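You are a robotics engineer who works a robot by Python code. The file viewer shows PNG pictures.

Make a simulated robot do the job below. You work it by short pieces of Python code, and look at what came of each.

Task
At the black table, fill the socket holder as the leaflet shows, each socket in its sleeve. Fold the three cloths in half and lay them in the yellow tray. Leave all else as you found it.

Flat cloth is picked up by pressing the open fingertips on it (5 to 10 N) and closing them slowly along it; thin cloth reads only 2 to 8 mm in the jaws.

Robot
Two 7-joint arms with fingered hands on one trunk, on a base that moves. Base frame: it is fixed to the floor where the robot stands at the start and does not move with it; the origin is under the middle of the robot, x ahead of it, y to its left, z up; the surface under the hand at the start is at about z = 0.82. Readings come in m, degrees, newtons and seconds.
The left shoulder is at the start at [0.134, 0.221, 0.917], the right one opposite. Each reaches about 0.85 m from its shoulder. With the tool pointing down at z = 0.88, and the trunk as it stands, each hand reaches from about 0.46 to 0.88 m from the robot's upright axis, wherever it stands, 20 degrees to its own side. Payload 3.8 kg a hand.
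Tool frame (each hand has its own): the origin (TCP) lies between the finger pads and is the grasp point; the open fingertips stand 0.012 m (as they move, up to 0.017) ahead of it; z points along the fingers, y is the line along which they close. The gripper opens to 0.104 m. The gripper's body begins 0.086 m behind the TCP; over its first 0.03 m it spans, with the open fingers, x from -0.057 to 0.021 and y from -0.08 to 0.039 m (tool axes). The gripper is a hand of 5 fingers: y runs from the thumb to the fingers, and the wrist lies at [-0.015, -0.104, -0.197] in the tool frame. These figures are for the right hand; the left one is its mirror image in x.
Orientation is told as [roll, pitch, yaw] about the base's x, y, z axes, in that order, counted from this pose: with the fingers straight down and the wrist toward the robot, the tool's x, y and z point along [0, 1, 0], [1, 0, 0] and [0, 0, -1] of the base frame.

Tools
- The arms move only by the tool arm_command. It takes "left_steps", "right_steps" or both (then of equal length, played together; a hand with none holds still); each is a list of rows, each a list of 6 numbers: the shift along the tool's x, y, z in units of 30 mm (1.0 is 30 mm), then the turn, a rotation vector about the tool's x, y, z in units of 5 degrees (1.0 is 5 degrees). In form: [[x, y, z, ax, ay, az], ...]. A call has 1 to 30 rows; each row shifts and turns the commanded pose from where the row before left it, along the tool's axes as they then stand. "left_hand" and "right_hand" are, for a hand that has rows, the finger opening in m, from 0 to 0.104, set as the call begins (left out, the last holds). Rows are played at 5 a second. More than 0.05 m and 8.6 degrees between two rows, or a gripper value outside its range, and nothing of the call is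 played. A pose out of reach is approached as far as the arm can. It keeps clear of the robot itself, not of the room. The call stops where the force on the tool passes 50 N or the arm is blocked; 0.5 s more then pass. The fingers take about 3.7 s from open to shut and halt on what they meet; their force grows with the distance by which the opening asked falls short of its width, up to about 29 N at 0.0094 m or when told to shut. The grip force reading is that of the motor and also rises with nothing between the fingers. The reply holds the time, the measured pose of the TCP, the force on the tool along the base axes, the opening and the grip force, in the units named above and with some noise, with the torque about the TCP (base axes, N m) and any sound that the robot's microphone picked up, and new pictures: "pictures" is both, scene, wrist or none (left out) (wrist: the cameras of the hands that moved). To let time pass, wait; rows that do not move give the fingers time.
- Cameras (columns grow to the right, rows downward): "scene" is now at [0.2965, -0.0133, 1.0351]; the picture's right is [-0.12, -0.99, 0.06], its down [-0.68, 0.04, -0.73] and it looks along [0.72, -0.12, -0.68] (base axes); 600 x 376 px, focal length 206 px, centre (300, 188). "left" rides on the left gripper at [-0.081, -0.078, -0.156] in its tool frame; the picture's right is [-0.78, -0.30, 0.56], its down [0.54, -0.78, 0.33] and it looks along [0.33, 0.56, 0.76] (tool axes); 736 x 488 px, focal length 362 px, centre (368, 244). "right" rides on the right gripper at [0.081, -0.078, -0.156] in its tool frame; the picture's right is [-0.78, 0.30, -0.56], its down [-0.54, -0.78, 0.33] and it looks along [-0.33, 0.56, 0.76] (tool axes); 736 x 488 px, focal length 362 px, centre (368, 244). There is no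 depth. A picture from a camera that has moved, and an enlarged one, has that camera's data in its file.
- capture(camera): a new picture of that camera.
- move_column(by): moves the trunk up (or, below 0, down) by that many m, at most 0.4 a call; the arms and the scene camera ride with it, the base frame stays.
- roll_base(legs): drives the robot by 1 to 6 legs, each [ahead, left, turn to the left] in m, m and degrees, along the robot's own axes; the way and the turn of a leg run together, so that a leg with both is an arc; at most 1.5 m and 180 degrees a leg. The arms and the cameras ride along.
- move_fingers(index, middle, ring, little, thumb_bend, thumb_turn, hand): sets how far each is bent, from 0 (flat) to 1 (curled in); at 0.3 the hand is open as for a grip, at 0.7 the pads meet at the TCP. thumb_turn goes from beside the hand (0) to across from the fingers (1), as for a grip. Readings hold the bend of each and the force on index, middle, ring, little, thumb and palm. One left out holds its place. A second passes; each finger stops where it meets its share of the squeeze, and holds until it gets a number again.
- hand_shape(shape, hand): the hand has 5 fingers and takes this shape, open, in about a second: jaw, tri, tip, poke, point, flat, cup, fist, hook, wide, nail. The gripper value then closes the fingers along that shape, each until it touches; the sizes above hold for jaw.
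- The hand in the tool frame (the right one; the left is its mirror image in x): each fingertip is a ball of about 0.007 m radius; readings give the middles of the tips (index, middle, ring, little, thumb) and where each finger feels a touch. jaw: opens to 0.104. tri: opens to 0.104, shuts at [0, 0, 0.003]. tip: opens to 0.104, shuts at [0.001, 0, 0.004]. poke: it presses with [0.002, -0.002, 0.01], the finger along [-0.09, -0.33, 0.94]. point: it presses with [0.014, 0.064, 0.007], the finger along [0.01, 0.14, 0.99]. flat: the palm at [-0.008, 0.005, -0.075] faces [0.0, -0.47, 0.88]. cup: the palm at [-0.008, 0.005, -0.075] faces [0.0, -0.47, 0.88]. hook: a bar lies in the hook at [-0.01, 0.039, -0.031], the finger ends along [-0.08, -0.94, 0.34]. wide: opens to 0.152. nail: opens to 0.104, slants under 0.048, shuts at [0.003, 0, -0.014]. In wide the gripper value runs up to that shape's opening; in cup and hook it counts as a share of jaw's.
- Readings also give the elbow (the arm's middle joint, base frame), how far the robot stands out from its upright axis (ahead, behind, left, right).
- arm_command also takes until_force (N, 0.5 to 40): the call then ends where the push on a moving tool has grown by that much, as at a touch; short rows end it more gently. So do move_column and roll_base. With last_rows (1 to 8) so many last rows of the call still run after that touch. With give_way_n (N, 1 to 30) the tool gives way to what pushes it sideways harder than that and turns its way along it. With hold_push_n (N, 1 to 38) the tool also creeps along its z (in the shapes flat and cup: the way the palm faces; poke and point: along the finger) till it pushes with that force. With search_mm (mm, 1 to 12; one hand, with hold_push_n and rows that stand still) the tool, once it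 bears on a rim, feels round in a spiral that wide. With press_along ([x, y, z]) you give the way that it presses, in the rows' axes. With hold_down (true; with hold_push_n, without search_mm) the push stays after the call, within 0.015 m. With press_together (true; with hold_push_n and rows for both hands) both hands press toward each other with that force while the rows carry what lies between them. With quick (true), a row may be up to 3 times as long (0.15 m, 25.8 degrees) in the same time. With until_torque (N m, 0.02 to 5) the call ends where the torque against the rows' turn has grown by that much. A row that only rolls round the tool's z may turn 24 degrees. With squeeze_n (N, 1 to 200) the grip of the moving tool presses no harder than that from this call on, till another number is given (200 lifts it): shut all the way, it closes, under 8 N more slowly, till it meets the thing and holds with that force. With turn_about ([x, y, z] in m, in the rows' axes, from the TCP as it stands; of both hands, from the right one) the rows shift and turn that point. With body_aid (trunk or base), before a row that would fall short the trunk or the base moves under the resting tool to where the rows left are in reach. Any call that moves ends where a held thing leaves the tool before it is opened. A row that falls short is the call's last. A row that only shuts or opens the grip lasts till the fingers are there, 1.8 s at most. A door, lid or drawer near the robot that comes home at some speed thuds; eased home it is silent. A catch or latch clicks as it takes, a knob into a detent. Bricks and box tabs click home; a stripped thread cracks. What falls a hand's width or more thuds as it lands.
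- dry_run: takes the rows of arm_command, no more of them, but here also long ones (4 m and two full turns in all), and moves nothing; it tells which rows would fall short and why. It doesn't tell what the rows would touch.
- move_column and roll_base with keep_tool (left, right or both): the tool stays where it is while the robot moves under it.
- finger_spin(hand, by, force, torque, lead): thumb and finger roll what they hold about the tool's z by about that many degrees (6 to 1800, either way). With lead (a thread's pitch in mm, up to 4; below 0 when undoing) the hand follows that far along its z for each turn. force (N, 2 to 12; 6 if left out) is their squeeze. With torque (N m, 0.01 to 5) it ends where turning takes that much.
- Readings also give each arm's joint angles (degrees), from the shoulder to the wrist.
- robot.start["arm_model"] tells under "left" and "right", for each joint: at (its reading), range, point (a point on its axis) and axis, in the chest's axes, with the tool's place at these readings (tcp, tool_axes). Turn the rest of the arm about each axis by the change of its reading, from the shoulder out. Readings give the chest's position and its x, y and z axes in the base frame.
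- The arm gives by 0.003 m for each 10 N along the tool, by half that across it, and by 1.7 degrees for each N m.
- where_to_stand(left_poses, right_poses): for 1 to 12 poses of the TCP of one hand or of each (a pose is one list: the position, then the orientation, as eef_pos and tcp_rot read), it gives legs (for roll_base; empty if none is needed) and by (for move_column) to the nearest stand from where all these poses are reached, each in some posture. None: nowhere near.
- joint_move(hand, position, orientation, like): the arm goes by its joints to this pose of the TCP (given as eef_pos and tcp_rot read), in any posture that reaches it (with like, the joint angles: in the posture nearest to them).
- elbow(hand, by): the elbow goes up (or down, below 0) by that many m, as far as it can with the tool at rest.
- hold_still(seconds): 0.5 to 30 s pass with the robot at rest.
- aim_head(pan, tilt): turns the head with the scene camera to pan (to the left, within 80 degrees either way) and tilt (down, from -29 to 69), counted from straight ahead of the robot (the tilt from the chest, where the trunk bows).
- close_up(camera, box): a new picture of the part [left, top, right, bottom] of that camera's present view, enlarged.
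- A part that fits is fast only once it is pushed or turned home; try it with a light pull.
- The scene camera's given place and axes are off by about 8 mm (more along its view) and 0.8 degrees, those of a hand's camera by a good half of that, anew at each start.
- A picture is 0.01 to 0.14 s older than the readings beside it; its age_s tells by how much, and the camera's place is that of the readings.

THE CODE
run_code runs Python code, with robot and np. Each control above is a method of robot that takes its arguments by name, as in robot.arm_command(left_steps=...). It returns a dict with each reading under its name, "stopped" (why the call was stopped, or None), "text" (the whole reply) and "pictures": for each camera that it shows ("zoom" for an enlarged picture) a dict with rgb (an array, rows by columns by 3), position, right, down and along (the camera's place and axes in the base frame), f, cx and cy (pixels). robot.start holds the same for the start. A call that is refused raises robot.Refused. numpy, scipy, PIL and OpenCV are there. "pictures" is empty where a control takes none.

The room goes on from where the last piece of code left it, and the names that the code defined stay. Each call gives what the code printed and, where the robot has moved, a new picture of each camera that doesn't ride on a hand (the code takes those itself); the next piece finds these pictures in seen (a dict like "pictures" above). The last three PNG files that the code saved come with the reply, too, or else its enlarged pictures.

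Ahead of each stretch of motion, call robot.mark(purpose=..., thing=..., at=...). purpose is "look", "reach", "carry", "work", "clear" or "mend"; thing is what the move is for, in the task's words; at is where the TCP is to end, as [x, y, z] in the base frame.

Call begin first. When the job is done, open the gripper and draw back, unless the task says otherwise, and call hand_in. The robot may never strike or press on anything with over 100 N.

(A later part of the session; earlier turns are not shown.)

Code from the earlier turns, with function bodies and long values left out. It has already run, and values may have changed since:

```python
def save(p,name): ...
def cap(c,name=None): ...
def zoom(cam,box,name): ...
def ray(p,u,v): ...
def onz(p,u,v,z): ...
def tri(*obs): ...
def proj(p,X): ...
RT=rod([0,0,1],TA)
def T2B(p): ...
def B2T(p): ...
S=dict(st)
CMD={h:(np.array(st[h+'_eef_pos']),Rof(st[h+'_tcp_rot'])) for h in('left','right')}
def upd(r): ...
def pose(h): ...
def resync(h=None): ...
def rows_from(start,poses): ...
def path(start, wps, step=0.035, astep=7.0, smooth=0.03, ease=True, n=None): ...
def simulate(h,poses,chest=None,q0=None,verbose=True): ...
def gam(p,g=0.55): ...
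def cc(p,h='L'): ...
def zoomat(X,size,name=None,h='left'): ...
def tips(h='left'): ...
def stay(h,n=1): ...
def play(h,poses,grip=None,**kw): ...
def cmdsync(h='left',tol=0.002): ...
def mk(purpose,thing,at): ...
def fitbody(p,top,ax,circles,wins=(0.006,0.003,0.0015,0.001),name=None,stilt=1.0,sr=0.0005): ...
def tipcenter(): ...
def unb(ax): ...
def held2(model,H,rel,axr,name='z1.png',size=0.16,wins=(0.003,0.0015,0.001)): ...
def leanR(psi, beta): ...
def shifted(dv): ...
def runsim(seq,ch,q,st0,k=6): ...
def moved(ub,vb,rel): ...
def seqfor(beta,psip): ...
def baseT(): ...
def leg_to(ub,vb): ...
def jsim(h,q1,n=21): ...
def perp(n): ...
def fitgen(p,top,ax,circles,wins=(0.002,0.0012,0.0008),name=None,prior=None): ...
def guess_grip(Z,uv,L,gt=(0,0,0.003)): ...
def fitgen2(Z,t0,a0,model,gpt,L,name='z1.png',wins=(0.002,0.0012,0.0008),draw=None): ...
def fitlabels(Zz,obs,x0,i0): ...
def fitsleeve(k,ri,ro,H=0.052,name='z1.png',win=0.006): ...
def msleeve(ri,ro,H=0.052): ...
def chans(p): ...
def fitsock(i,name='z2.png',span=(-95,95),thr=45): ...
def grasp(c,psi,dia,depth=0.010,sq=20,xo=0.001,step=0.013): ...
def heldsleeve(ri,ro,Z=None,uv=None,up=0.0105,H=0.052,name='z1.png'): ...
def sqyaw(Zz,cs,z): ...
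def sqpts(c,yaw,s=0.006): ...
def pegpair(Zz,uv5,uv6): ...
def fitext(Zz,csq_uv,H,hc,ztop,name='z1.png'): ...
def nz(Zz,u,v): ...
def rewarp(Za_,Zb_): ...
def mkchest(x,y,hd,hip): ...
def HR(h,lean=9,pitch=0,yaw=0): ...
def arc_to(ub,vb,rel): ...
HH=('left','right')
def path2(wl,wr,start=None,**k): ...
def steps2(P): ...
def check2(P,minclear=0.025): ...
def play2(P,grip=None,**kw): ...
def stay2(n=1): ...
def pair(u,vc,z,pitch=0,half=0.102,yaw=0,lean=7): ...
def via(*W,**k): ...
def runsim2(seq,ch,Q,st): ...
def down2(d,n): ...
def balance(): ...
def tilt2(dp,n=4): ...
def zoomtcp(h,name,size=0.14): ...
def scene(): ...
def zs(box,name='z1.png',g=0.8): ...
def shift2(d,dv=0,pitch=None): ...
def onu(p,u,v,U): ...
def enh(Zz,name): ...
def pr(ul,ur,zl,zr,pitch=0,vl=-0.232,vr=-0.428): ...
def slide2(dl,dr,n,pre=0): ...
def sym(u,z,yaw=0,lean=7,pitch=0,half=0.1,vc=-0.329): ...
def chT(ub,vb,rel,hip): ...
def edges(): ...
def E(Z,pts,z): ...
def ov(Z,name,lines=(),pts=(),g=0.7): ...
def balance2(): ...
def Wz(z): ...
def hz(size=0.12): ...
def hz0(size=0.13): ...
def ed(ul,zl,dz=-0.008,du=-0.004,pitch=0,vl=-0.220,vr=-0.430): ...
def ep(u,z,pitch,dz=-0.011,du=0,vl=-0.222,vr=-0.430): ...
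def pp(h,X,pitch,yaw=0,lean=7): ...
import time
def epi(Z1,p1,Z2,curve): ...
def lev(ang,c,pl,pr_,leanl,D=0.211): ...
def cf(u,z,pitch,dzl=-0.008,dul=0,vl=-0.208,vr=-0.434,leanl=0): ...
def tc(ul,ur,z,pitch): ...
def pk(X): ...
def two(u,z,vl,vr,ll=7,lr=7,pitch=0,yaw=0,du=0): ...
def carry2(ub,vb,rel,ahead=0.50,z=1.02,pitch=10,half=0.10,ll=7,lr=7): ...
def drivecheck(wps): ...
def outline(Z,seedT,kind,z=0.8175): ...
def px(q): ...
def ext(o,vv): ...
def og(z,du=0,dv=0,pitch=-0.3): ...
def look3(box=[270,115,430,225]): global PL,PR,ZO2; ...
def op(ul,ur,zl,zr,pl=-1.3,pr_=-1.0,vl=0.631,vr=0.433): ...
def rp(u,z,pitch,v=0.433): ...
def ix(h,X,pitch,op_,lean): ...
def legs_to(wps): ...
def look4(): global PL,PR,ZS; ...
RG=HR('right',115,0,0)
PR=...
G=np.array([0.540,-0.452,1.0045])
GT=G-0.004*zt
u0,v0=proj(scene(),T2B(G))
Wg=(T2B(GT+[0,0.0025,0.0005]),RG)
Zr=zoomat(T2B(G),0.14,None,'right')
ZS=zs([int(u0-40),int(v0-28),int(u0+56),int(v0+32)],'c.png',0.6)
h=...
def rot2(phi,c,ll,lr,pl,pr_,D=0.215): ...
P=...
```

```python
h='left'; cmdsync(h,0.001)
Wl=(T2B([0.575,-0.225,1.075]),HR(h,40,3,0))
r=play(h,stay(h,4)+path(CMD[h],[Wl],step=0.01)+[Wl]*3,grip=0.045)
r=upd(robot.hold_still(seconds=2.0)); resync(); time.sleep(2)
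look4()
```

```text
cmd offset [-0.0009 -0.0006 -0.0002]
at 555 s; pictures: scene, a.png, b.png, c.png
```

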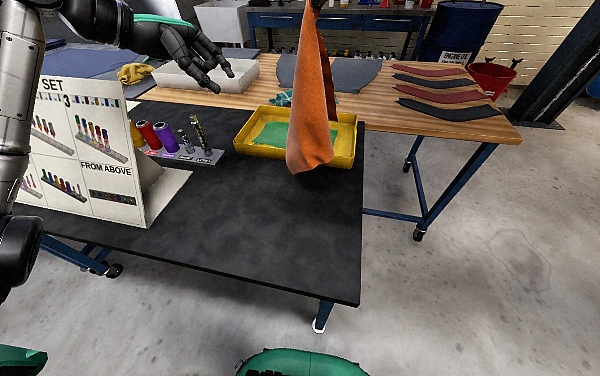

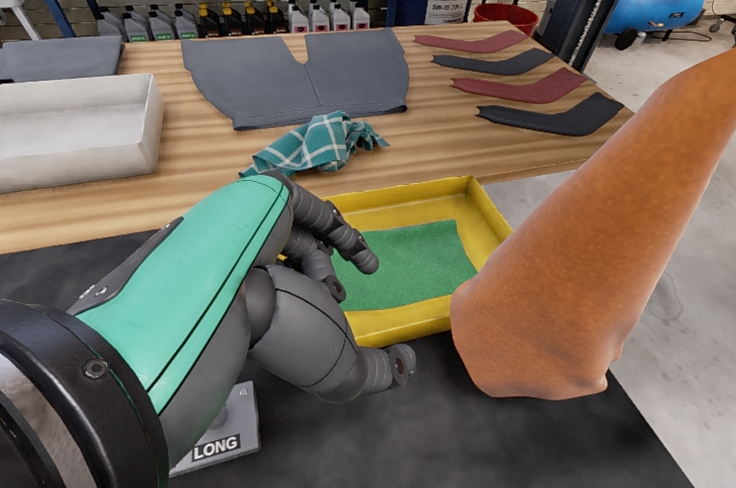

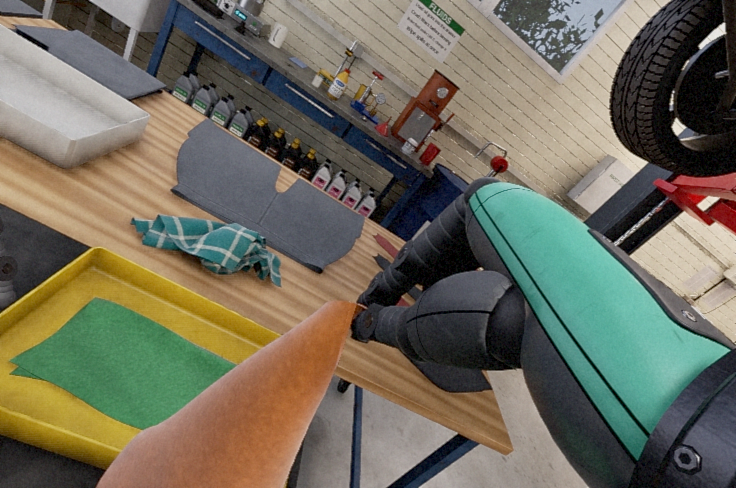

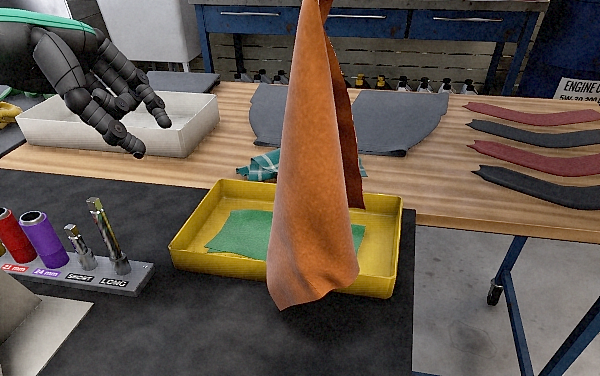

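```python
h='right'; cmdsync(h,0.001)
for X in ([0.52,-0.50,1.18],[0.52,-0.60,1.17]):
  for lean,yaw,pitch in [(-30,0,25),(-45,0,25),(-60,0,20),(-30,30,20),(-45,30,10),(-45,45,10),(-60,45,0),(-60,70,0),(-70,90,0)]:
    Rg=HR(h,lean,pitch,yaw)
    poses=path(CMD[h],[(T2B(X),Rg)],step=0.03)
    d=robot.dry_run(right_steps=rows_from(CMD[h],poses))
    print(X,lean,yaw,pitch,len(poses),'bis',np.round(B2T(Rg[:,0]),2),[l[:150] for l in d['text'].split('\n') if 'fingertips at' not in l])
```

```text
[0.52, -0.5, 1.18] -30 0 25 7 bis [ 0.21  0.87 -0.45] ['every row is in reach']
[0.52, -0.5, 1.18] -45 0 25 9 bis [ 0.3   0.71 -0.64] ['every row is in reach']
[0.52, -0.5, 1.18] -60 0 20 11 bis [ 0.3   0.5  -0.81] ['every row is in reach']
[0.52, -0.5, 1.18] -30 30 20 7 bis [-0.28  0.84 -0.47] ['every row is in reach']
[0.52, -0.5, 1.18] -45 30 10 9 bis [-0.25  0.67 -0.7 ] ['every row is in reach']
[0.52, -0.5, 1.18] -45 45 10 10 bis [-0.41  0.59 -0.7 ] ['every row is in reach']
[0.52, -0.5, 1.18] -60 45 0 12 bis [-0.35  0.35 -0.87] ['every row is in reach']
[0.52, -0.5, 1.18] -60 70 0 14 bis [-0.47  0.17 -0.87] ['every row is in reach']
[0.52, -0.5, 1.18] -70 90 0 16 bis [-0.34  0.   -0.94] ['right hand would fall short: row 15 (row 15: joint 1, 7 at its end (1 is at the shoulder); short by 0.003 m and 2.0 degrees; another posture of the ar']
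[0.52, -0.6, 1.17] -30 0 25 9 bis [ 0.21  0.87 -0.45] ['every row is in reach']
[0.52, -0.6, 1.17] -45 0 25 9 bis [ 0.3   0.71 -0.64] ['every row is in reach']
[0.52, -0.6, 1.17] -60 0 20 11 bis [ 0.3   0.5  -0.81] ['every row is in reach']
[0.52, -0.6, 1.17] -30 30 20 9 bis [-0.28  0.84 -0.47] ['every row is in reach']
[0.52, -0.6, 1.17] -45 30 10 9 bis [-0.25  0.67 -0.7 ] ['every row is in reach']
[0.52, -0.6, 1.17] -45 45 10 10 bis [-0.41  0.59 -0.7 ] ['every row is in reach']
[0.52, -0.6, 1.17] -60 45 0 12 bis [-0.35  0.35 -0.87] ['every row is in reach']
[0.52, -0.6, 1.17] -60 70 0 14 bis [-0.47  0.17 -0.87] ['right hand would fall short: row 13, 14 (row 13: joint 1, 7 at its end (1 is at the shoulder); short by 0.011 m and 4.0 degrees; another posture of th']
[0.52, -0.6, 1.17] -70 90 0 16 bis [-0.34  0.   -0.94] ['right hand would fall short: row 13, 14, 15, 16 (row 13: joint 1, 7 at its end (1 is at the shoulder); short by 0.006 m and 3.0 degrees; another postu']
at 556 s; pictures: scene
```

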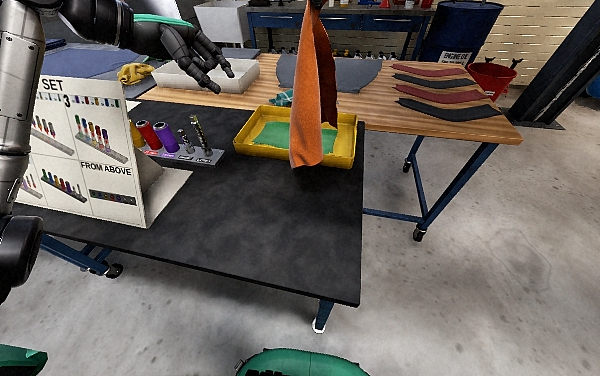

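```python
Rg=HR(h,-60,0,42)
poses=path(CMD[h],[(T2B([0.55,-0.53,1.18]),Rg)],step=0.02,astep=5)
d=robot.dry_run(right_steps=rows_from(CMD[h],poses)); print([l[:150] for l in d['text'].split('\n') if 'fingertips at' not in l])
if 'every row' in d['text']:
    r=play(h,poses); print(S['right_joint angles'],B2T(S['right_elbow']),S['right_opening'],S['right_grip_force'])
    time.sleep(2)
    PL=cc(cap('left'),'L'); PR=cc(cap('right'),'R'); save(gam(PL,0.7),'a.png'); save(gam(PR,0.7),'b.png')
    u0,v0=proj(scene(),T2B([0.55,-0.52,1.0])); ZS=zs([int(u0-160),10,int(u0+160),210],'c.png',0.7)
```

```text
['every row is in reach']
[141.0, 29.3, -92.2, 113.2, -118.4, 96.1, -160.3] [ 0.3332 -0.8058  1.2609] 0.0 11.7
at 562 s; pictures: scene, a.png, b.png, c.png
```

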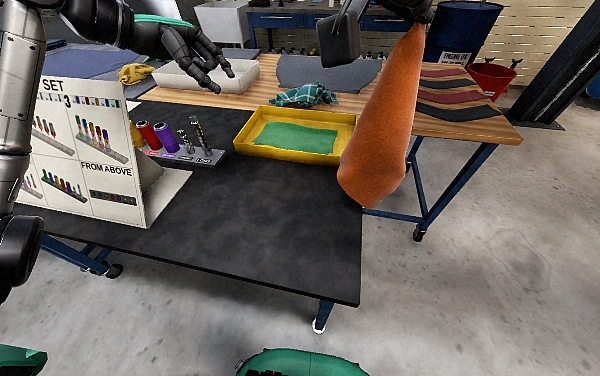

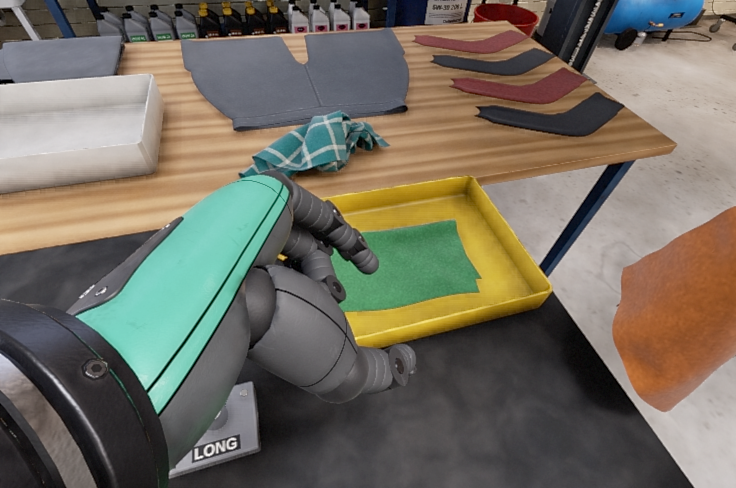

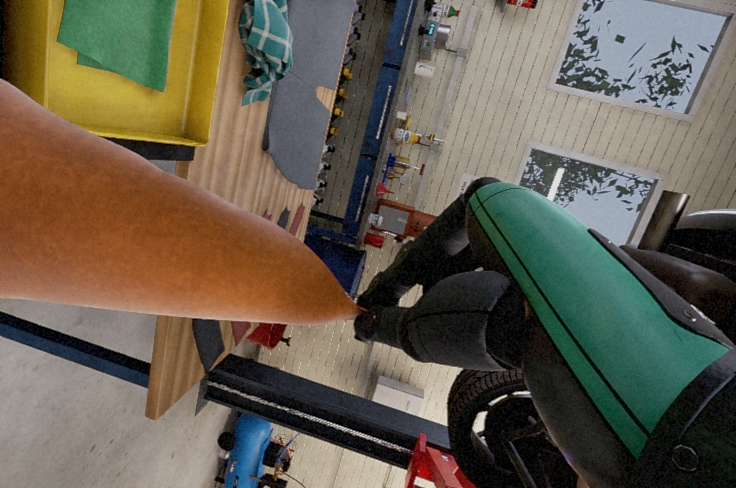

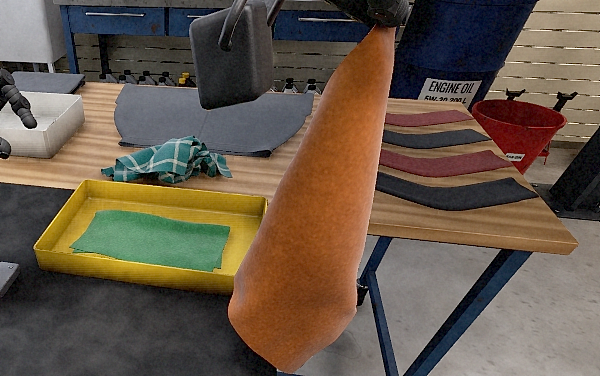

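```python
Zr=zoomat(pose('right')[0],0.07,None,'right'); save(gam(Zr,0.5),'b.png')
h='left'; cmdsync(h,0.001)
Wl=(T2B([0.61,-0.42,1.0]),HR(h,45,0,-55))
poses=path(CMD[h],[Wl],step=0.025)
simulate(h,poses)
d=robot.dry_run(left_steps=rows_from(CMD[h],poses)); print([l[:150] for l in d['text'].split('\n') if 'fingertips at' not in l])
if 'every row' in d['text']:
    r=play(h,poses,grip=0.04); print(S['left_joint angles']); time.sleep(2)
    PL=cc(cap('left'),'L'); save(gam(PL,0.7),'a.png')
    u0,v0=proj(scene(),T2B([0.55,-0.52,1.0])); ZS=zs([int(u0-160),30,int(u0+160),230],'c.png',0.7)
```

```text
sim n 10 maxerr 0.1mm 0.0deg min clear 49 at row 3 sphere 16 qend [ 86.  10. -33.  44.  94. -99. -13.]
['every row is in reach']
[87.1, 11.0, -37.0, 43.6, 97.7, -98.2, -13.1]
at 567 s; pictures: scene, b.png, a.png, c.png
```

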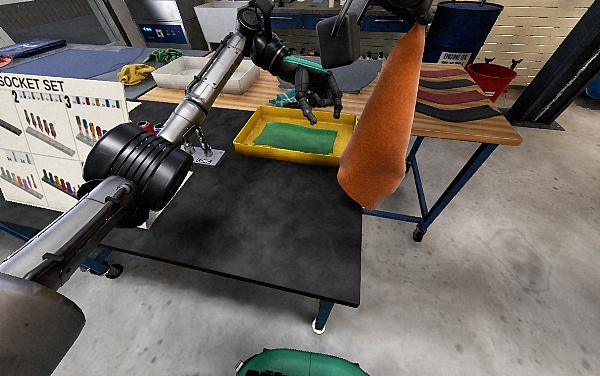

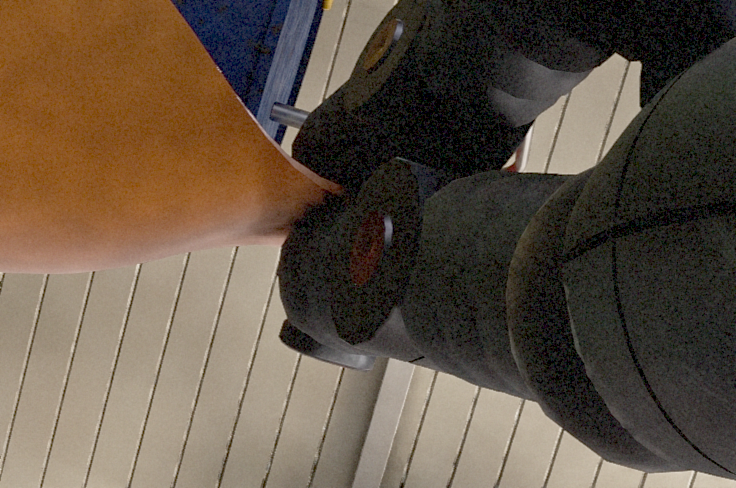

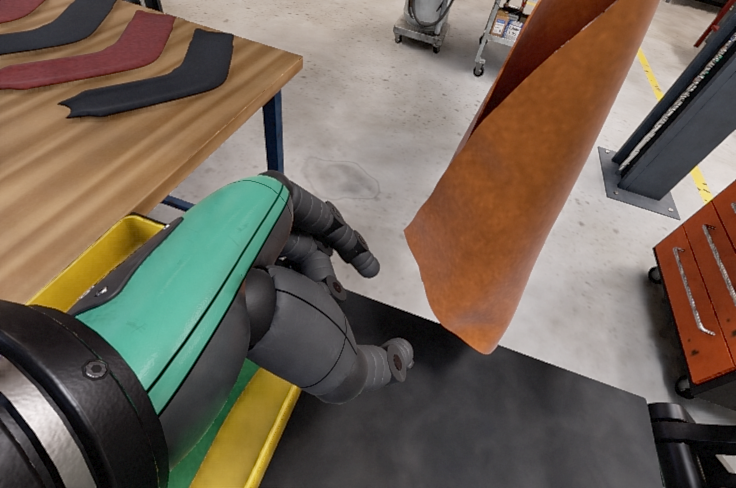

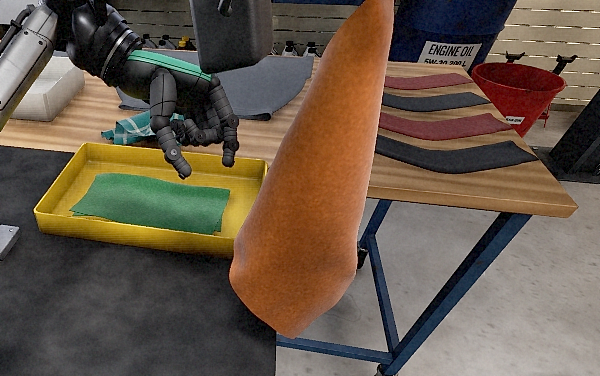

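```python
PLa=PL; PRp=pose('right')[0]+pose('right')[1]@[0,0.001,0.004]
o_,d_=ray(PLa,405,231)
for t in np.arange(0.22,0.38,0.02):
    X=o_+d_*t; print(round(t,3),np.round(B2T(X),4),round(float(np.linalg.norm(X-PRp)),4),np.round(proj(ZS,X)))
Zl=cc(zoom('left',[330,90,630,360],'a.png'),'L'); save(gam(Zl,0.6),'a.png')
print(B2T(PLa['position']))
```

```text
0.22 [ 0.6094 -0.4701  1.0067] 0.19 [254. 162.]
0.24 [ 0.6095 -0.4837  0.9921] 0.1996 [264. 175.]
0.26 [ 0.6096 -0.4974  0.9775] 0.2106 [274. 187.]
0.28 [ 0.6096 -0.511   0.9629] 0.2229 [283. 199.]
0.3 [ 0.6097 -0.5247  0.9483] 0.2362 [292. 211.]
0.32 [ 0.6098 -0.5383  0.9337] 0.2504 [301. 222.]
0.34 [ 0.6099 -0.552   0.9191] 0.2654 [310. 233.]
0.36 [ 0.6099 -0.5656  0.9044] 0.281 [318. 244.]
[ 0.6086 -0.3199  1.1675]
at 567 s; pictures: a.png
```

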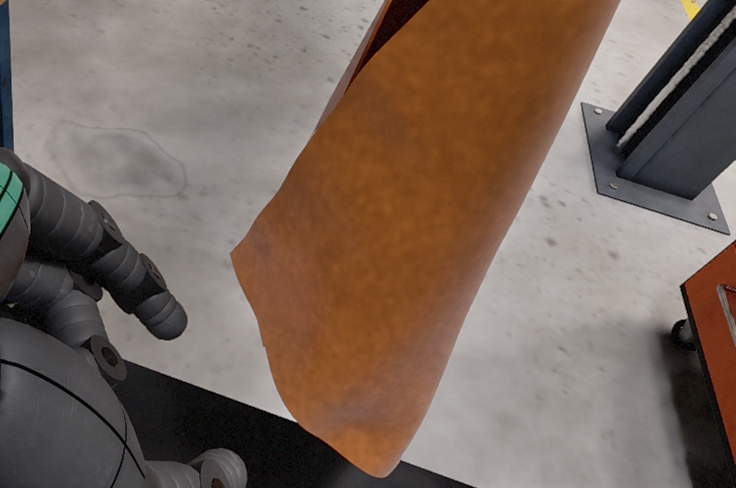

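```python
def camat(P0,pose0,pose1):
    Rr=pose1[1]@pose0[1].T; Q=dict(P0)
    Q['position']=pose1[0]+Rr@(np.array(P0['position'])-pose0[0])
    for k in ('right','down','along'): Q[k]=Rr@np.array(P0[k])
    return Q
PLo=camat(PLa,pose('left'),(T2B([0.575,-0.225,1.075]),HR('left',40,3,0)))
x,e=tri((PLa,405,231),(PLo,623,268)); print('corner',B2T(x),e,np.linalg.norm(x-PRp))
eo=[(623,268),(650,254),(690,232),(736,207)]
for p in [(425,203),(445,172),(470,135)]: print('edge A',epi(PLa,p,PLo,eo))
eb=[(623,268),(620,290),(618,305),(612,325),(620,360),(640,398),(665,412)]
for p in [(412,252),(422,275),(432,310)]: print('bottom',epi(PLa,p,PLo,eb))
```

```text
corner [ 0.611  -0.5055  0.9623] [0.0047, 0.0047] 0.22437163957696163
edge A (0.0001, array([ 0.6029, -0.5062,  1.0009]), array([661., 248.]))
edge A (0.0001, array([ 0.5979, -0.5107,  1.0266]), array([690., 232.]))
edge A (0.0001, array([ 0.5922, -0.5143,  1.0538]), array([725., 213.]))
bottom (0.0005, array([ 0.6008, -0.4744,  0.9845]), array([623., 268.]))
bottom (0.0, array([ 0.5891, -0.4691,  0.9723]), array([620., 287.]))
bottom (0.0, array([ 0.5707, -0.4723,  0.9309]), array([612., 325.]))
at 567 s; pictures: none, as the robot has not moved
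```

```python
h='right'; cmdsync(h,0.001)
for X in ([0.55,-0.48,1.18],[0.57,-0.45,1.18]):
  for lean,yaw,pitch in [(-60,70,0),(-75,60,0),(-75,70,0),(-85,60,0),(-85,70,0),(-70,80,0),(-70,70,-15),(-80,80,-15)]:
    Rg=HR(h,lean,pitch,yaw)
    poses=path(CMD[h],[(T2B(X),Rg)],step=0.03)
    d=robot.dry_run(right_steps=rows_from(CMD[h],poses))
    print(X,lean,yaw,pitch,len(poses),[l[:170] for l in d['text'].split('\n') if 'fingertips at' not in l])
```

```text
[0.55, -0.48, 1.18] -60 70 0 6 ['every row is in reach']
[0.55, -0.48, 1.18] -75 60 0 5 ['every row is in reach']
[0.55, -0.48, 1.18] -75 70 0 6 ['every row is in reach']
[0.55, -0.48, 1.18] -85 60 0 6 ['every row is in reach']
[0.55, -0.48, 1.18] -85 70 0 7 ['every row is in reach']
[0.55, -0.48, 1.18] -70 80 0 7 ['every row is in reach']
[0.55, -0.48, 1.18] -70 70 -15 7 ['right hand would fall short: row 6 (row 6: joint 1, 7 at its end (1 is at the shoulder); short by 0.008 m and 6.0 degrees; another posture of the arm reaches the last pos']
[0.55, -0.48, 1.18] -80 80 -15 8 ['right hand would fall short: row 7 (row 7: joint 1, 7 at its end (1 is at the shoulder); short by 0.006 m and 6.0 degrees; another posture of the arm reaches the last pos']
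[0.57, -0.45, 1.18] -60 70 0 6 ['every row is in reach']
[0.57, -0.45, 1.18] -75 60 0 5 ['every row is in reach']
[0.57, -0.45, 1.18] -75 70 0 6 ['every row is in reach']
[0.57, -0.45, 1.18] -85 60 0 6 ['every row is in reach']
[0.57, -0.45, 1.18] -85 70 0 7 ['every row is in reach']
[0.57, -0.45, 1.18] -70 80 0 7 ['every row is in reach']
[0.57, -0.45, 1.18] -70 70 -15 7 ['right hand would fall short: row 6, 7 (row 6: joint 1, 7 at its end (1 is at the shoulder); short by 0.012 m and 5.0 degrees; another posture of the arm reaches the last ']
[0.57, -0.45, 1.18] -80 80 -15 8 ['right hand would fall short: row 8 (row 8: joint 1, 7 at its end (1 is at the shoulder); short by 0.004 m and 3.0 degrees; another posture of the arm reaches the last pos']
at 567 s; pictures: scene
```

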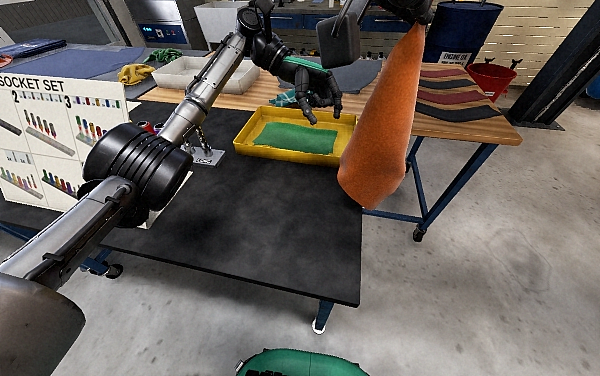

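```python
for h in HH: cmdsync(h,0.001)
W={'left':(T2B([0.625,-0.355,1.02]),HR('left',45,0,-45)),'right':(T2B([0.55,-0.485,1.185]),HR('right',-75,0,75))}
P=via(W,step=0.012,astep=4)
d=robot.dry_run(**steps2(P)); print([l[:170] for l in d['text'].split('\n') if 'fingertips at' not in l])
if 'every row' in d['text']:
    r=play2(P); time.sleep(2)
    PLb=cc(cap('left'),'L'); save(gam(PLb,0.7),'a.png'); PR=cc(cap('right'),'R'); save(gam(PR,0.7),'b.png')
```

```text
['every row is in reach']
left T [ 0.6252 -0.3543  1.0199] miss [ 0.3  0.7 -0.1] F [0.5, -0.2, 0.0] open 0.0408 grip 0.1 ff [0.0, 0.0, 0.0, 0.0, 0.0, 0.0] q [86, 19, -34, 48, 97, -97, -8]
right T [ 0.5499 -0.4851  1.185 ] miss [-0.2 -0.   0. ] F [-0.2, -0.3, 0.0] open 0.0 grip 12.1 ff [0.0, 0.0, 0.0, 0.0, 0.0, 0.1] q [146, 42, -101, 128, -130, 64, -173]
at 571 s; pictures: scene, a.png, b.png
```

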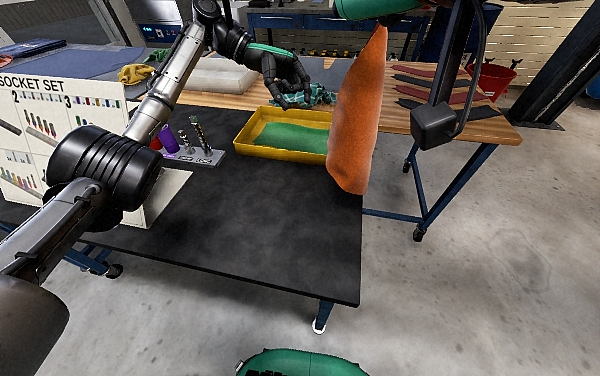

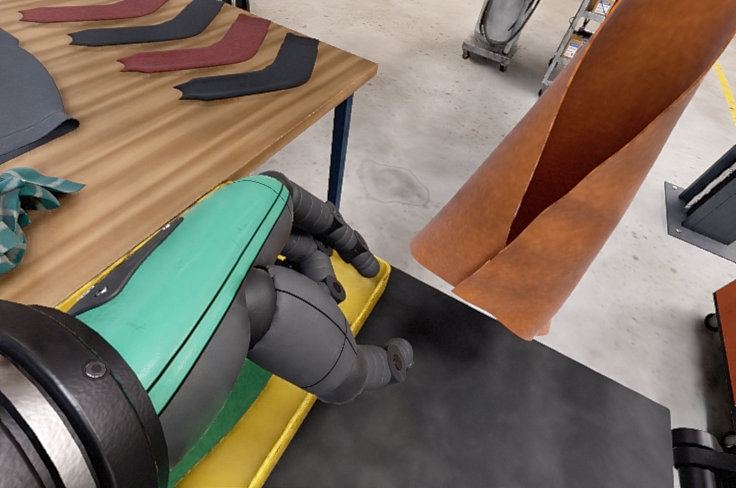

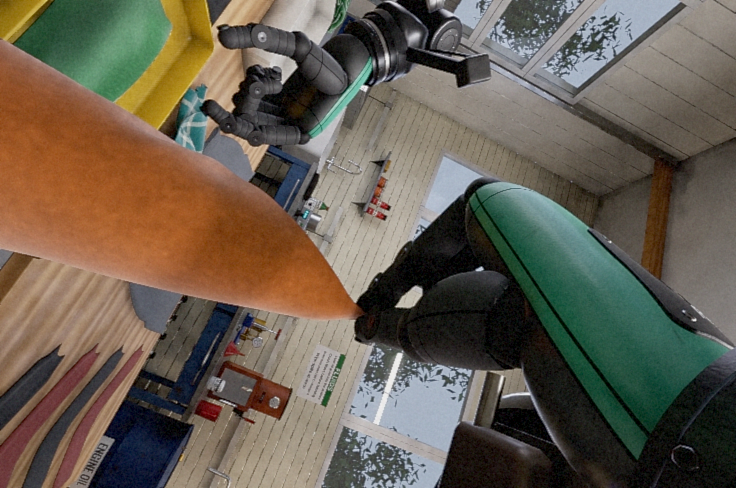

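```python
time.sleep(2)
PLb=cc(cap('left'),'L')
Zl=cc(zoom('left',[390,190,630,350],'a.png'),'L'); save(gam(Zl,0.6),'a.png')
u0,v0=proj(scene(),T2B([0.58,-0.44,0.96])); Zs_=zs([int(u0-56),int(v0-35),int(u0+56),int(v0+35)],'c.png',0.55)
PRp=pose('right')[0]+pose('right')[1]@[0,0.001,0.004]
o_,d_=ray(PLb,452,291)
for t in np.arange(0.24,0.36,0.02):
    X=o_+d_*t; print(round(t,3),np.round(B2T(X),4),round(float(np.linalg.norm(X-PRp)),4),np.round(proj(Zs_,X)))
```

```text
0.24 [ 0.5919 -0.4014  0.9972] 0.2082 [213.  83.]
0.26 [ 0.5907 -0.4135  0.9814] 0.218 [242. 124.]
0.28 [ 0.5895 -0.4256  0.9655] 0.2292 [269. 162.]
0.3 [ 0.5882 -0.4378  0.9497] 0.2415 [294. 200.]
0.32 [ 0.587  -0.4499  0.9338] 0.2548 [319. 236.]
0.34 [ 0.5858 -0.462   0.918 ] 0.2689 [343. 270.]
at 571 s; pictures: a.png, c.png
```

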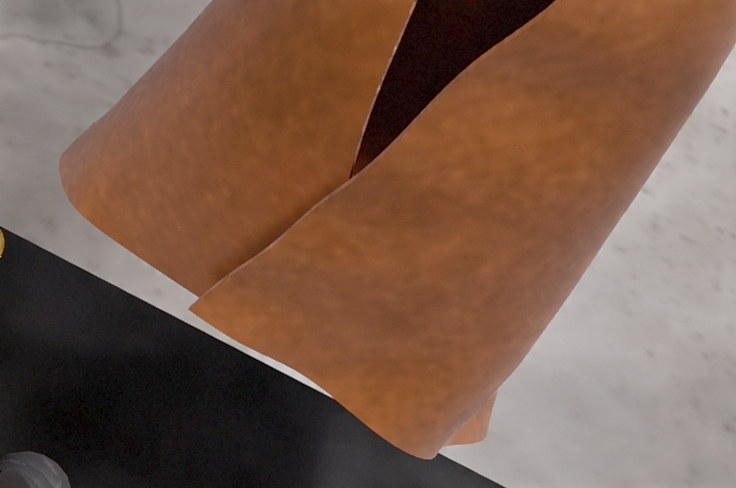

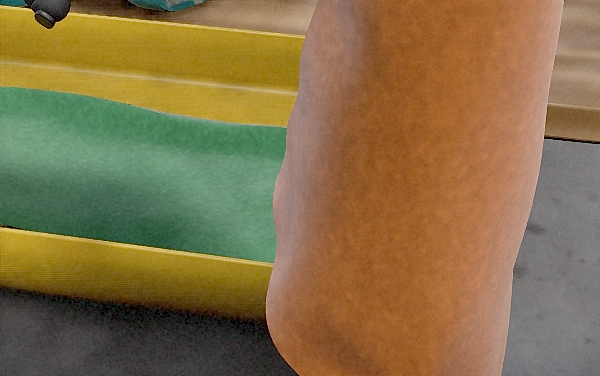

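```python
h='left'; cmdsync(h,0.001); Zl1=Zl
RL=HR(h,42,0,-55)
poses=path(CMD[h],[(T2B([0.612,-0.398,1.06]),RL)],step=0.015)
d=robot.dry_run(left_steps=rows_from(CMD[h],poses)); print([l[:150] for l in d['text'].split('\n') if 'fingertips at' not in l])
if 'every row' in d['text']:
    r=play(h,poses,grip=0.03); print(S['left_joint angles']); time.sleep(1.5)
    PLc=cc(cap('left'),'L'); save(gam(PLc,0.7),'b.png')
    Zl2=zoomat(T2B([0.582,-0.445,0.99]),0.2,None,'left'); save(gam(Zl2,0.6),'a.png')
```

```text
['every row is in reach']
[95.2, 12.1, -38.5, 40.4, 99.1, -101.5, -12.3]
at 573 s; pictures: scene, b.png, a.png
```

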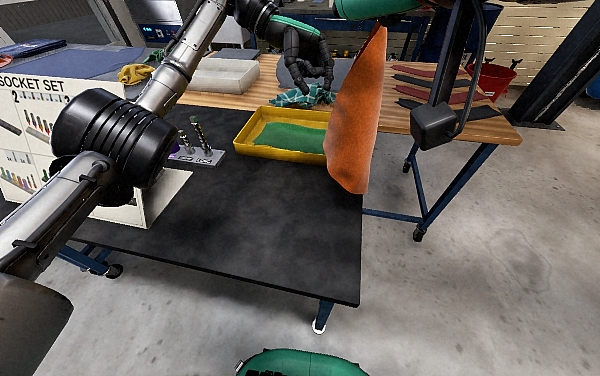

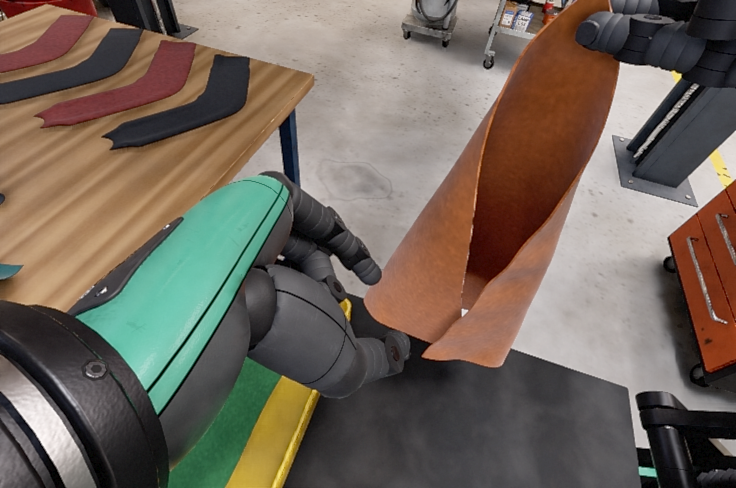

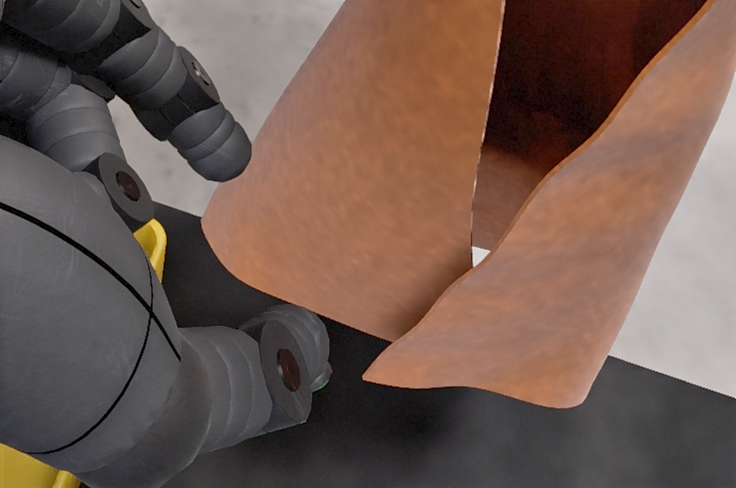

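```python
print(pose('left'), pose('right'))
```

```text
(array([ 0.5599, -0.4691,  1.0596]), array([[ 0.6571,  0.471 , -0.5886],
       [ 0.3522, -0.8821, -0.3128],
       [-0.6665, -0.0017, -0.7455]])) (array([ 0.4877, -0.5475,  1.1851]), array([[-0.2426,  0.3762,  0.8942],
       [ 0.0949,  0.9265, -0.3641],
       [-0.9655, -0.0035, -0.2605]]))
at 573 s; pictures: none, as the robot has not moved
```

```python
x,e=tri((Zl1,190,307),(Zl2,363,377)); print('A zoom',B2T(x),e)
x2,e2=tri((PLb,452,291),(PLc,422,356)); print('A full',B2T(x2),e2)
print('edge A pts', epi(Zl2,(470,268),Zl1,[(190,307),(350,180),(500,45),(560,0)]), epi(Zl2,(545,175),Zl1,[(190,307),(350,180),(500,45),(560,0)]))
print('edge B', epi(Zl2,(490,100),Zl1,[(350,180),(415,0)]))
print([B2T(t) for t in tips('left')]); print([B2T(t) for t in tips('right')])
P=cc(cap('left'),'L'); save(gam(P,0.7),'a.png')
Z=zoomat(T2B([0.58,-0.45,0.97]),0.2,None,'left'); save(gam(Z,0.7),'b.png')
Sx=cc(cap('scene'),'S'); save(gam(Sx,0.7),'c.png')
```

```text
A zoom [ 0.5842 -0.4058  0.994 ] [0.0079, 0.0079]
A full [ 0.584  -0.4063  0.993 ] [0.0077, 0.0077]
edge A pts (0.0, array([ 0.5784, -0.3779,  1.1073]), array([531.,  22.])) (0.0019, array([ 0.5681, -0.4085,  1.0925]), array([560.,   0.]))
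edge B (0.005, array([ 0.5271, -0.6722,  0.7944]), array([350., 180.]))
[array([ 0.6227, -0.4179,  1.0564]), array([ 0.6415, -0.3742,  1.0893]), array([ 0.6536, -0.3607,  1.084 ]), array([ 0.6632, -0.3533,  1.0813]), array([ 0.597 , -0.3809,  1.0577])]
[array([ 0.5561, -0.48  ,  1.1811]), array([ 0.4981, -0.4729,  1.2084]), array([ 0.4943, -0.474 ,  1.2257]), array([ 0.4928, -0.4748,  1.239 ]), array([ 0.5523, -0.4913,  1.1858])]
at 573 s; pictures: a.png, b.png, c.png
```

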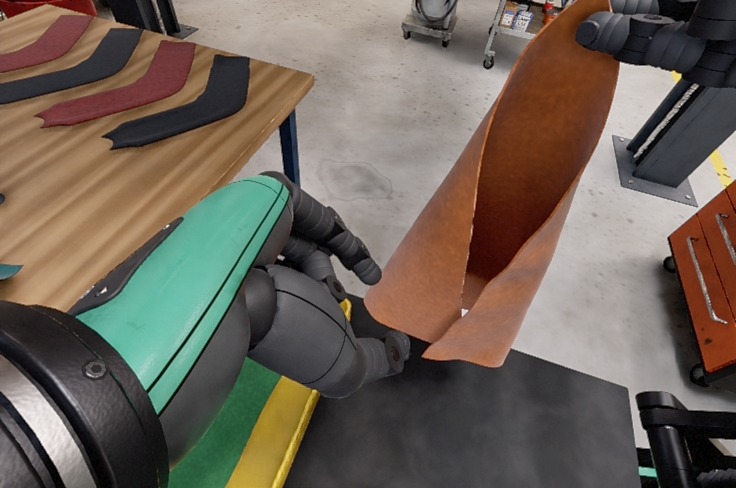

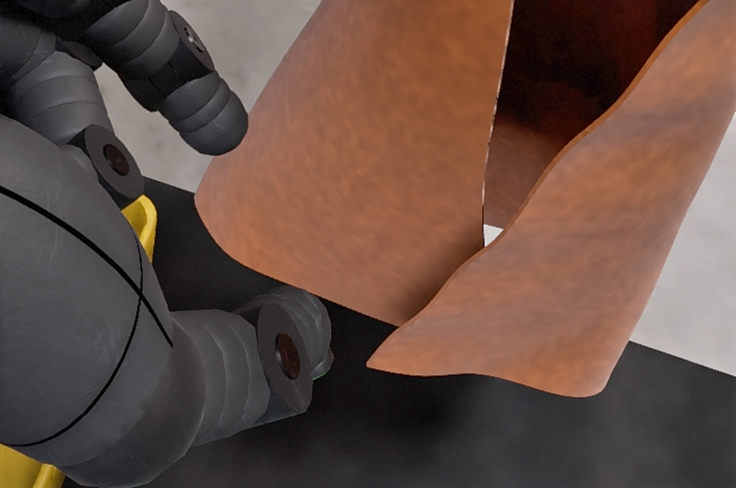

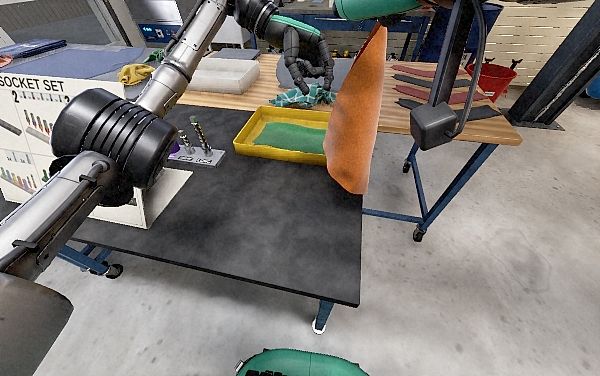

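```python
for n,Zz in [('Zl1',Zl1),('Zl2',Zl2),('now',Z)]: print(n,B2T(Zz['position']))
PR=cc(cap('right'),'R'); save(gam(PR,0.7),'a.png'); print(B2T(PR['position']))
Zs=zs([270,10,450,210],'b.png',0.7)
print(B2T(Zs['position']))
o,d=ray(Z,366,369)
for zz in [1.0,0.98,0.96,0.95,0.94,0.93]:
    X=onz(Z,366,369,zz); print(zz,np.round(X,4), np.round(B2T(X),4) )
```

```text
Zl1 [ 0.6067 -0.2558  1.1874]
Zl2 [ 0.6029 -0.304   1.2301]
now [ 0.6029 -0.304   1.2301]
[ 0.3696 -0.509   1.1457]
[ 0.2027 -0.4565  1.2254]
1.0 [ 0.5243 -0.4697  1.    ] [ 0.5769 -0.4033  1.    ]
0.98 [ 0.521 -0.478  0.98 ] [ 0.5747 -0.412   0.98  ]
0.96 [ 0.5178 -0.4863  0.96  ] [ 0.5724 -0.4206  0.96  ]
0.95 [ 0.5161 -0.4905  0.95  ] [ 0.5713 -0.4249  0.95  ]
0.94 [ 0.5145 -0.4946  0.94  ] [ 0.5702 -0.4292  0.94  ]
0.93 [ 0.5128 -0.4988  0.93  ] [ 0.569  -0.4335  0.93  ]
at 573 s; pictures: a.png, b.png
```

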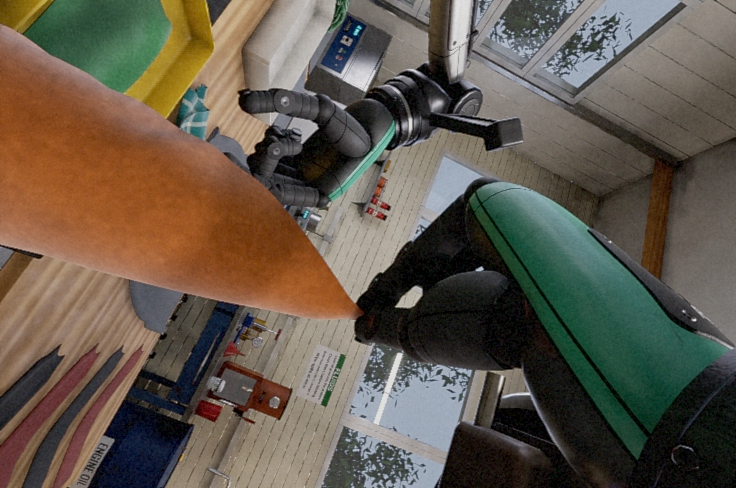

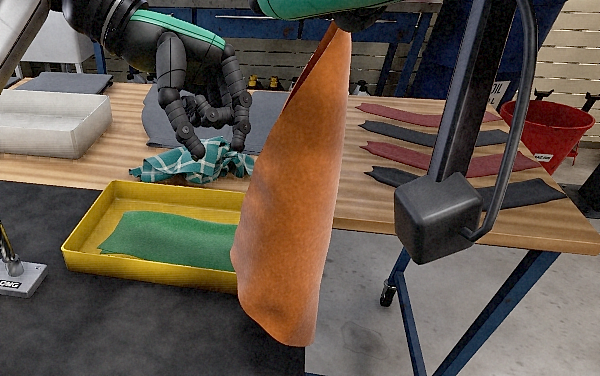

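```python
for zz in [0.99,0.97,0.96,0.95,0.94,0.93]:
    X=onz(Z,366,369,zz); print(zz,np.round(B2T(X),4), np.round(proj(Zs,X)), np.round(proj(Zl1,X)))
Zs2=zs([330,110,400,200],'a.png',0.7)
ov(Zs2,'a.png',pts=[(B2T(onz(Z,366,369,zz)),'cyan') for zz in [0.99,0.97,0.96,0.95,0.94,0.93]])
save(gam(Zl1,0.7),'b.png')
```

```text
0.99 [ 0.5758 -0.4076  0.99  ] [220. 224.] [259. 339.]
0.97 [ 0.5736 -0.4163  0.97  ] [227. 241.] [247. 359.]
0.96 [ 0.5724 -0.4206  0.96  ] [230. 249.] [241. 368.]
0.95 [ 0.5713 -0.4249  0.95  ] [233. 258.] [237. 376.]
0.94 [ 0.5702 -0.4292  0.94  ] [236. 266.] [232. 383.]
0.93 [ 0.569  -0.4335  0.93  ] [239. 273.] [228. 390.]
at 573 s; pictures: a.png, b.png
```

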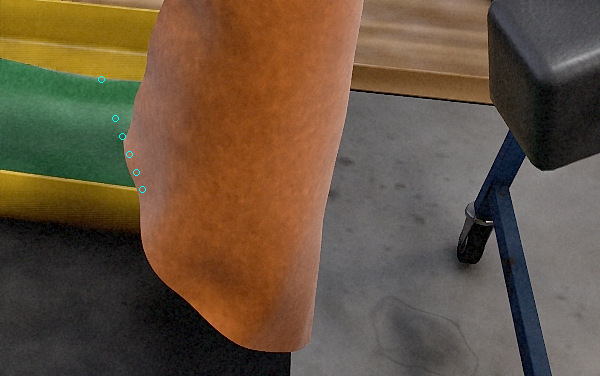

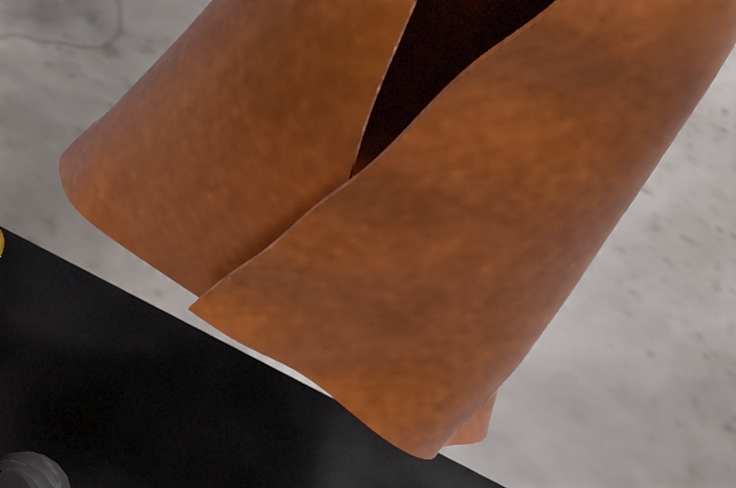

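```python
apex=T2B([0.555,-0.487,1.193])
def onsph(Zz,px,r):
    o,d=ray(Zz,*px); b=(o-apex)@d; c=(o-apex)@(o-apex)-r*r; t=-b+np.sqrt(b*b-c); return B2T(o+t*d)
A=B2T(onz(Z,366,369,0.957)); rA=np.linalg.norm(T2B(A)-apex); print('A',A,rA)
prev=A;s=0
for px in [(420,377),(470,375),(530,385),(585,397),(607,385)]:
    for it in range(5):
        X=onsph(Z,px,np.hypot(rA,s+ (np.linalg.norm(X-prev) if it else 0.015))) 
    s+=np.linalg.norm(X-prev); prev=X; print('Abottom',px,np.round(X,3),round(s,3))
for px,r in [((480,355),0.257),((397,325),0.26),((300,288),0.265),((225,250),0.273),((197,200),0.28)]:
    print('B',px,np.round(onsph(Z,px,r),3))
# edge A by epipolar w/ scene
for px in [(397,325),(470,262),(540,185),(600,122),(680,25)]:
    print('edgeA',px,[ (np.round(B2T(onz(Z,*px,zz)),3).tolist(),np.round(proj(Zs,onz(Z,*px,zz))).tolist()) for zz in [0.97,1.0,1.03,1.06]])
print(np.round(RT.T@pose('left')[1],3))
```

```text
A [ 0.5721 -0.4219  0.957 ] 0.2454127157449073
Abottom (420, 377) [ 0.558 -0.426  0.955] 0.015
Abottom (470, 375) [ 0.544 -0.432  0.952] 0.03
Abottom (530, 385) [ 0.528 -0.436  0.95 ] 0.048
Abottom (585, 397) [ 0.512 -0.439  0.948] 0.064
Abottom (607, 385) [ 0.506 -0.446  0.945] 0.073
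B (480, 355) [ 0.54  -0.445  0.94 ]
B (397, 325) [ 0.564 -0.447  0.936]
B (300, 288) [ 0.594 -0.449  0.934]
B (225, 250) [ 0.619 -0.455  0.93 ]
B (197, 200) [ 0.633 -0.471  0.925]
edgeA (397, 325) [([0.569, -0.43, 0.97], [238.0, 245.0]), ([0.572, -0.416, 1.0], [228.0, 218.0]), ([0.576, -0.401, 1.03], [216.0, 188.0]), ([0.58, -0.387, 1.06], [203.0, 156.0])]
edgeA (470, 262) [([0.553, -0.455, 0.97], [259.0, 256.0]), ([0.559, -0.438, 1.0], [247.0, 227.0]), ([0.565, -0.42, 1.03], [232.0, 196.0]), ([0.57, -0.403, 1.06], [217.0, 162.0])]
edgeA (540, 185) [([0.538, -0.486, 0.97], [288.0, 268.0]), ([0.546, -0.465, 1.0], [273.0, 237.0]), ([0.553, -0.444, 1.03], [256.0, 204.0]), ([0.56, -0.423, 1.06], [237.0, 168.0])]
edgeA (600, 122) [([0.523, -0.515, 0.97], [317.0, 280.0]), ([0.533, -0.491, 1.0], [298.0, 247.0]), ([0.542, -0.466, 1.03], [278.0, 212.0]), ([0.551, -0.442, 1.06], [257.0, 174.0])]
edgeA (680, 25) [([0.502, -0.564, 0.97], [370.0, 301.0]), ([0.513, -0.534, 1.0], [346.0, 264.0]), ([0.525, -0.504, 1.03], [320.0, 226.0]), ([0.537, -0.474, 1.06], [292.0, 185.0])]
[[ 0.61   0.574 -0.547]
 [ 0.429 -0.819 -0.381]
 [-0.667 -0.002 -0.745]]
at 573 s; pictures: none, as the robot has not moved
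```

```python
ti=np.array(S['left_fingertips'][0]); print(ti,S['left_fingertips'][4],S['left_opening'])
def byidx(X,Rm): return (T2B(X)-Rm@ti,Rm)
for lean,yaw,pitch in [(50,-60,0),(55,-62,0),(60,-62,0),(55,-68,0),(60,-55,0),(65,-55,0)]:
    Rm=HR('left',lean,pitch,yaw)
    Pth=path(CMD['left'],[byidx([0.595,-0.433,0.982],Rm),byidx([0.56,-0.438,0.969],Rm)],step=0.015,astep=4)
    print(lean,yaw,end=' '); simulate('left',Pth)
    print('   ',[l for l in robot.dry_run(left_steps=rows_from(CMD['left'],Pth))['text'].split('\n') if 'fingertips at' not in l])
```

```text
[0.0002 0.022  0.0041] [-0.0005, -0.0231, 0.003] 0.0313
50 -60 sim n 10 maxerr 0.0mm 0.0deg min clear 85 at row 9 sphere 23 qend [ 75.  18. -37.  62. 104. -99.  -7.]
    ['every row is in reach']
55 -62 sim n 10 maxerr 0.0mm 0.0deg min clear 91 at row 9 sphere 23 qend [  77.   15.  -36.   55.  106. -102.   -9.]
    ['every row is in reach']
60 -62 sim n 10 maxerr 0.0mm 0.0deg min clear 94 at row 9 sphere 23 qend [  77.   14.  -35.   51.  108. -104.   -8.]
    ['every row is in reach']
55 -68 sim n 10 maxerr 0.0mm 0.0deg min clear 109 at row 9 sphere 23 qend [  81.   10.  -37.   44.  105. -108.  -16.]
    ['every row is in reach']
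60 -55 sim n 10 maxerr 0.0mm 0.0deg min clear 79 at row 9 sphere 23 qend [ 71.  18. -34.  62. 108. -97.  -1.]
    ['every row is in reach']
65 -55 sim n 10 maxerr 0.1mm 0.0deg min clear 81 at row 9 sphere 23 qend [ 71.  17. -32.  59. 110. -98.  -0.]
    ['every row is in reach']
at 573 s; pictures: scene
```

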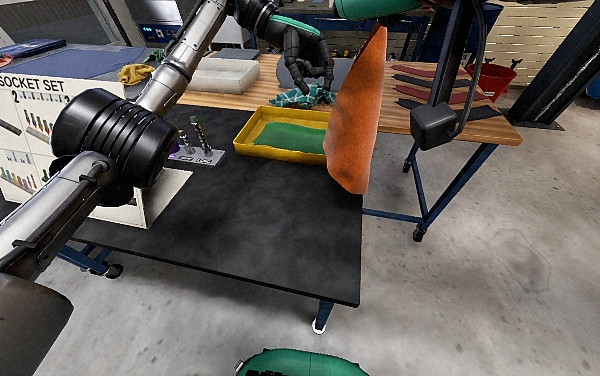

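```python
print('elbow now',B2T(S['left_elbow']))
for lean,yaw in [(50,-60),(60,-62),(65,-62),(70,-62)]:
    Rm=HR('left',lean,0,yaw)
    Pth=path(CMD['left'],[byidx([0.595,-0.433,0.982],Rm),byidx([0.56,-0.438,0.969],Rm)],step=0.015,astep=4)
    o=simulate('left',Pth); p=Pth[-1][0]
    print(lean,yaw,'elbow',np.round(B2T(o[-1][5]),3),'wrist',np.round(B2T(p+Rm@[0.015,-0.104,-0.197]),3),'cam',np.round(B2T(p+Rm@[-0.081,-0.078,-0.156]),3))
print(robot.start['arm_model']['left'] if isinstance(robot.start['arm_model']['left'],str) else [j['range'] for j in robot.start['arm_model']['left']['joints']] if 'joints' in robot.start['arm_model']['left'] else robot.start['arm_model']['left'].keys())
```

```text
elbow now [ 0.3615 -0.199   1.082 ]
sim n 10 maxerr 0.0mm 0.0deg min clear 85 at row 9 sphere 23 qend [ 75.  18. -37.  62. 104. -99.  -7.]
50 -60 elbow [ 0.334 -0.171  0.988] wrist [ 0.639 -0.247  1.087] cam [ 0.571 -0.316  1.134]
sim n 10 maxerr 0.0mm 0.0deg min clear 94 at row 9 sphere 23 qend [  77.   14.  -35.   51.  108. -104.   -8.]
60 -62 elbow [ 0.342 -0.192  0.992] wrist [ 0.661 -0.242  1.057] cam [ 0.6   -0.304  1.119]
sim n 10 maxerr 0.1mm 0.0deg min clear 98 at row 9 sphere 23 qend [  77.   12.  -34.   46.  109. -106.   -7.]
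65 -62 elbow [ 0.344 -0.199  0.992] wrist [ 0.667 -0.238  1.041] cam [ 0.611 -0.298  1.11 ]
sim n 11 maxerr 20.4mm 0.2deg min clear 116 at row 0 sphere 23 qend [  94.   -1.  -37.    3.  107. -113.  -25.]
70 -62 elbow [ 0.37  -0.264  1.076] wrist [ 0.672 -0.236  1.024] cam [ 0.621 -0.292  1.1  ]
dict_keys(['at', 'range', 'point', 'axis', 'slides', 'tcp', 'tool_axes'])
at 573 s; pictures: none, as the robot has not moved
```

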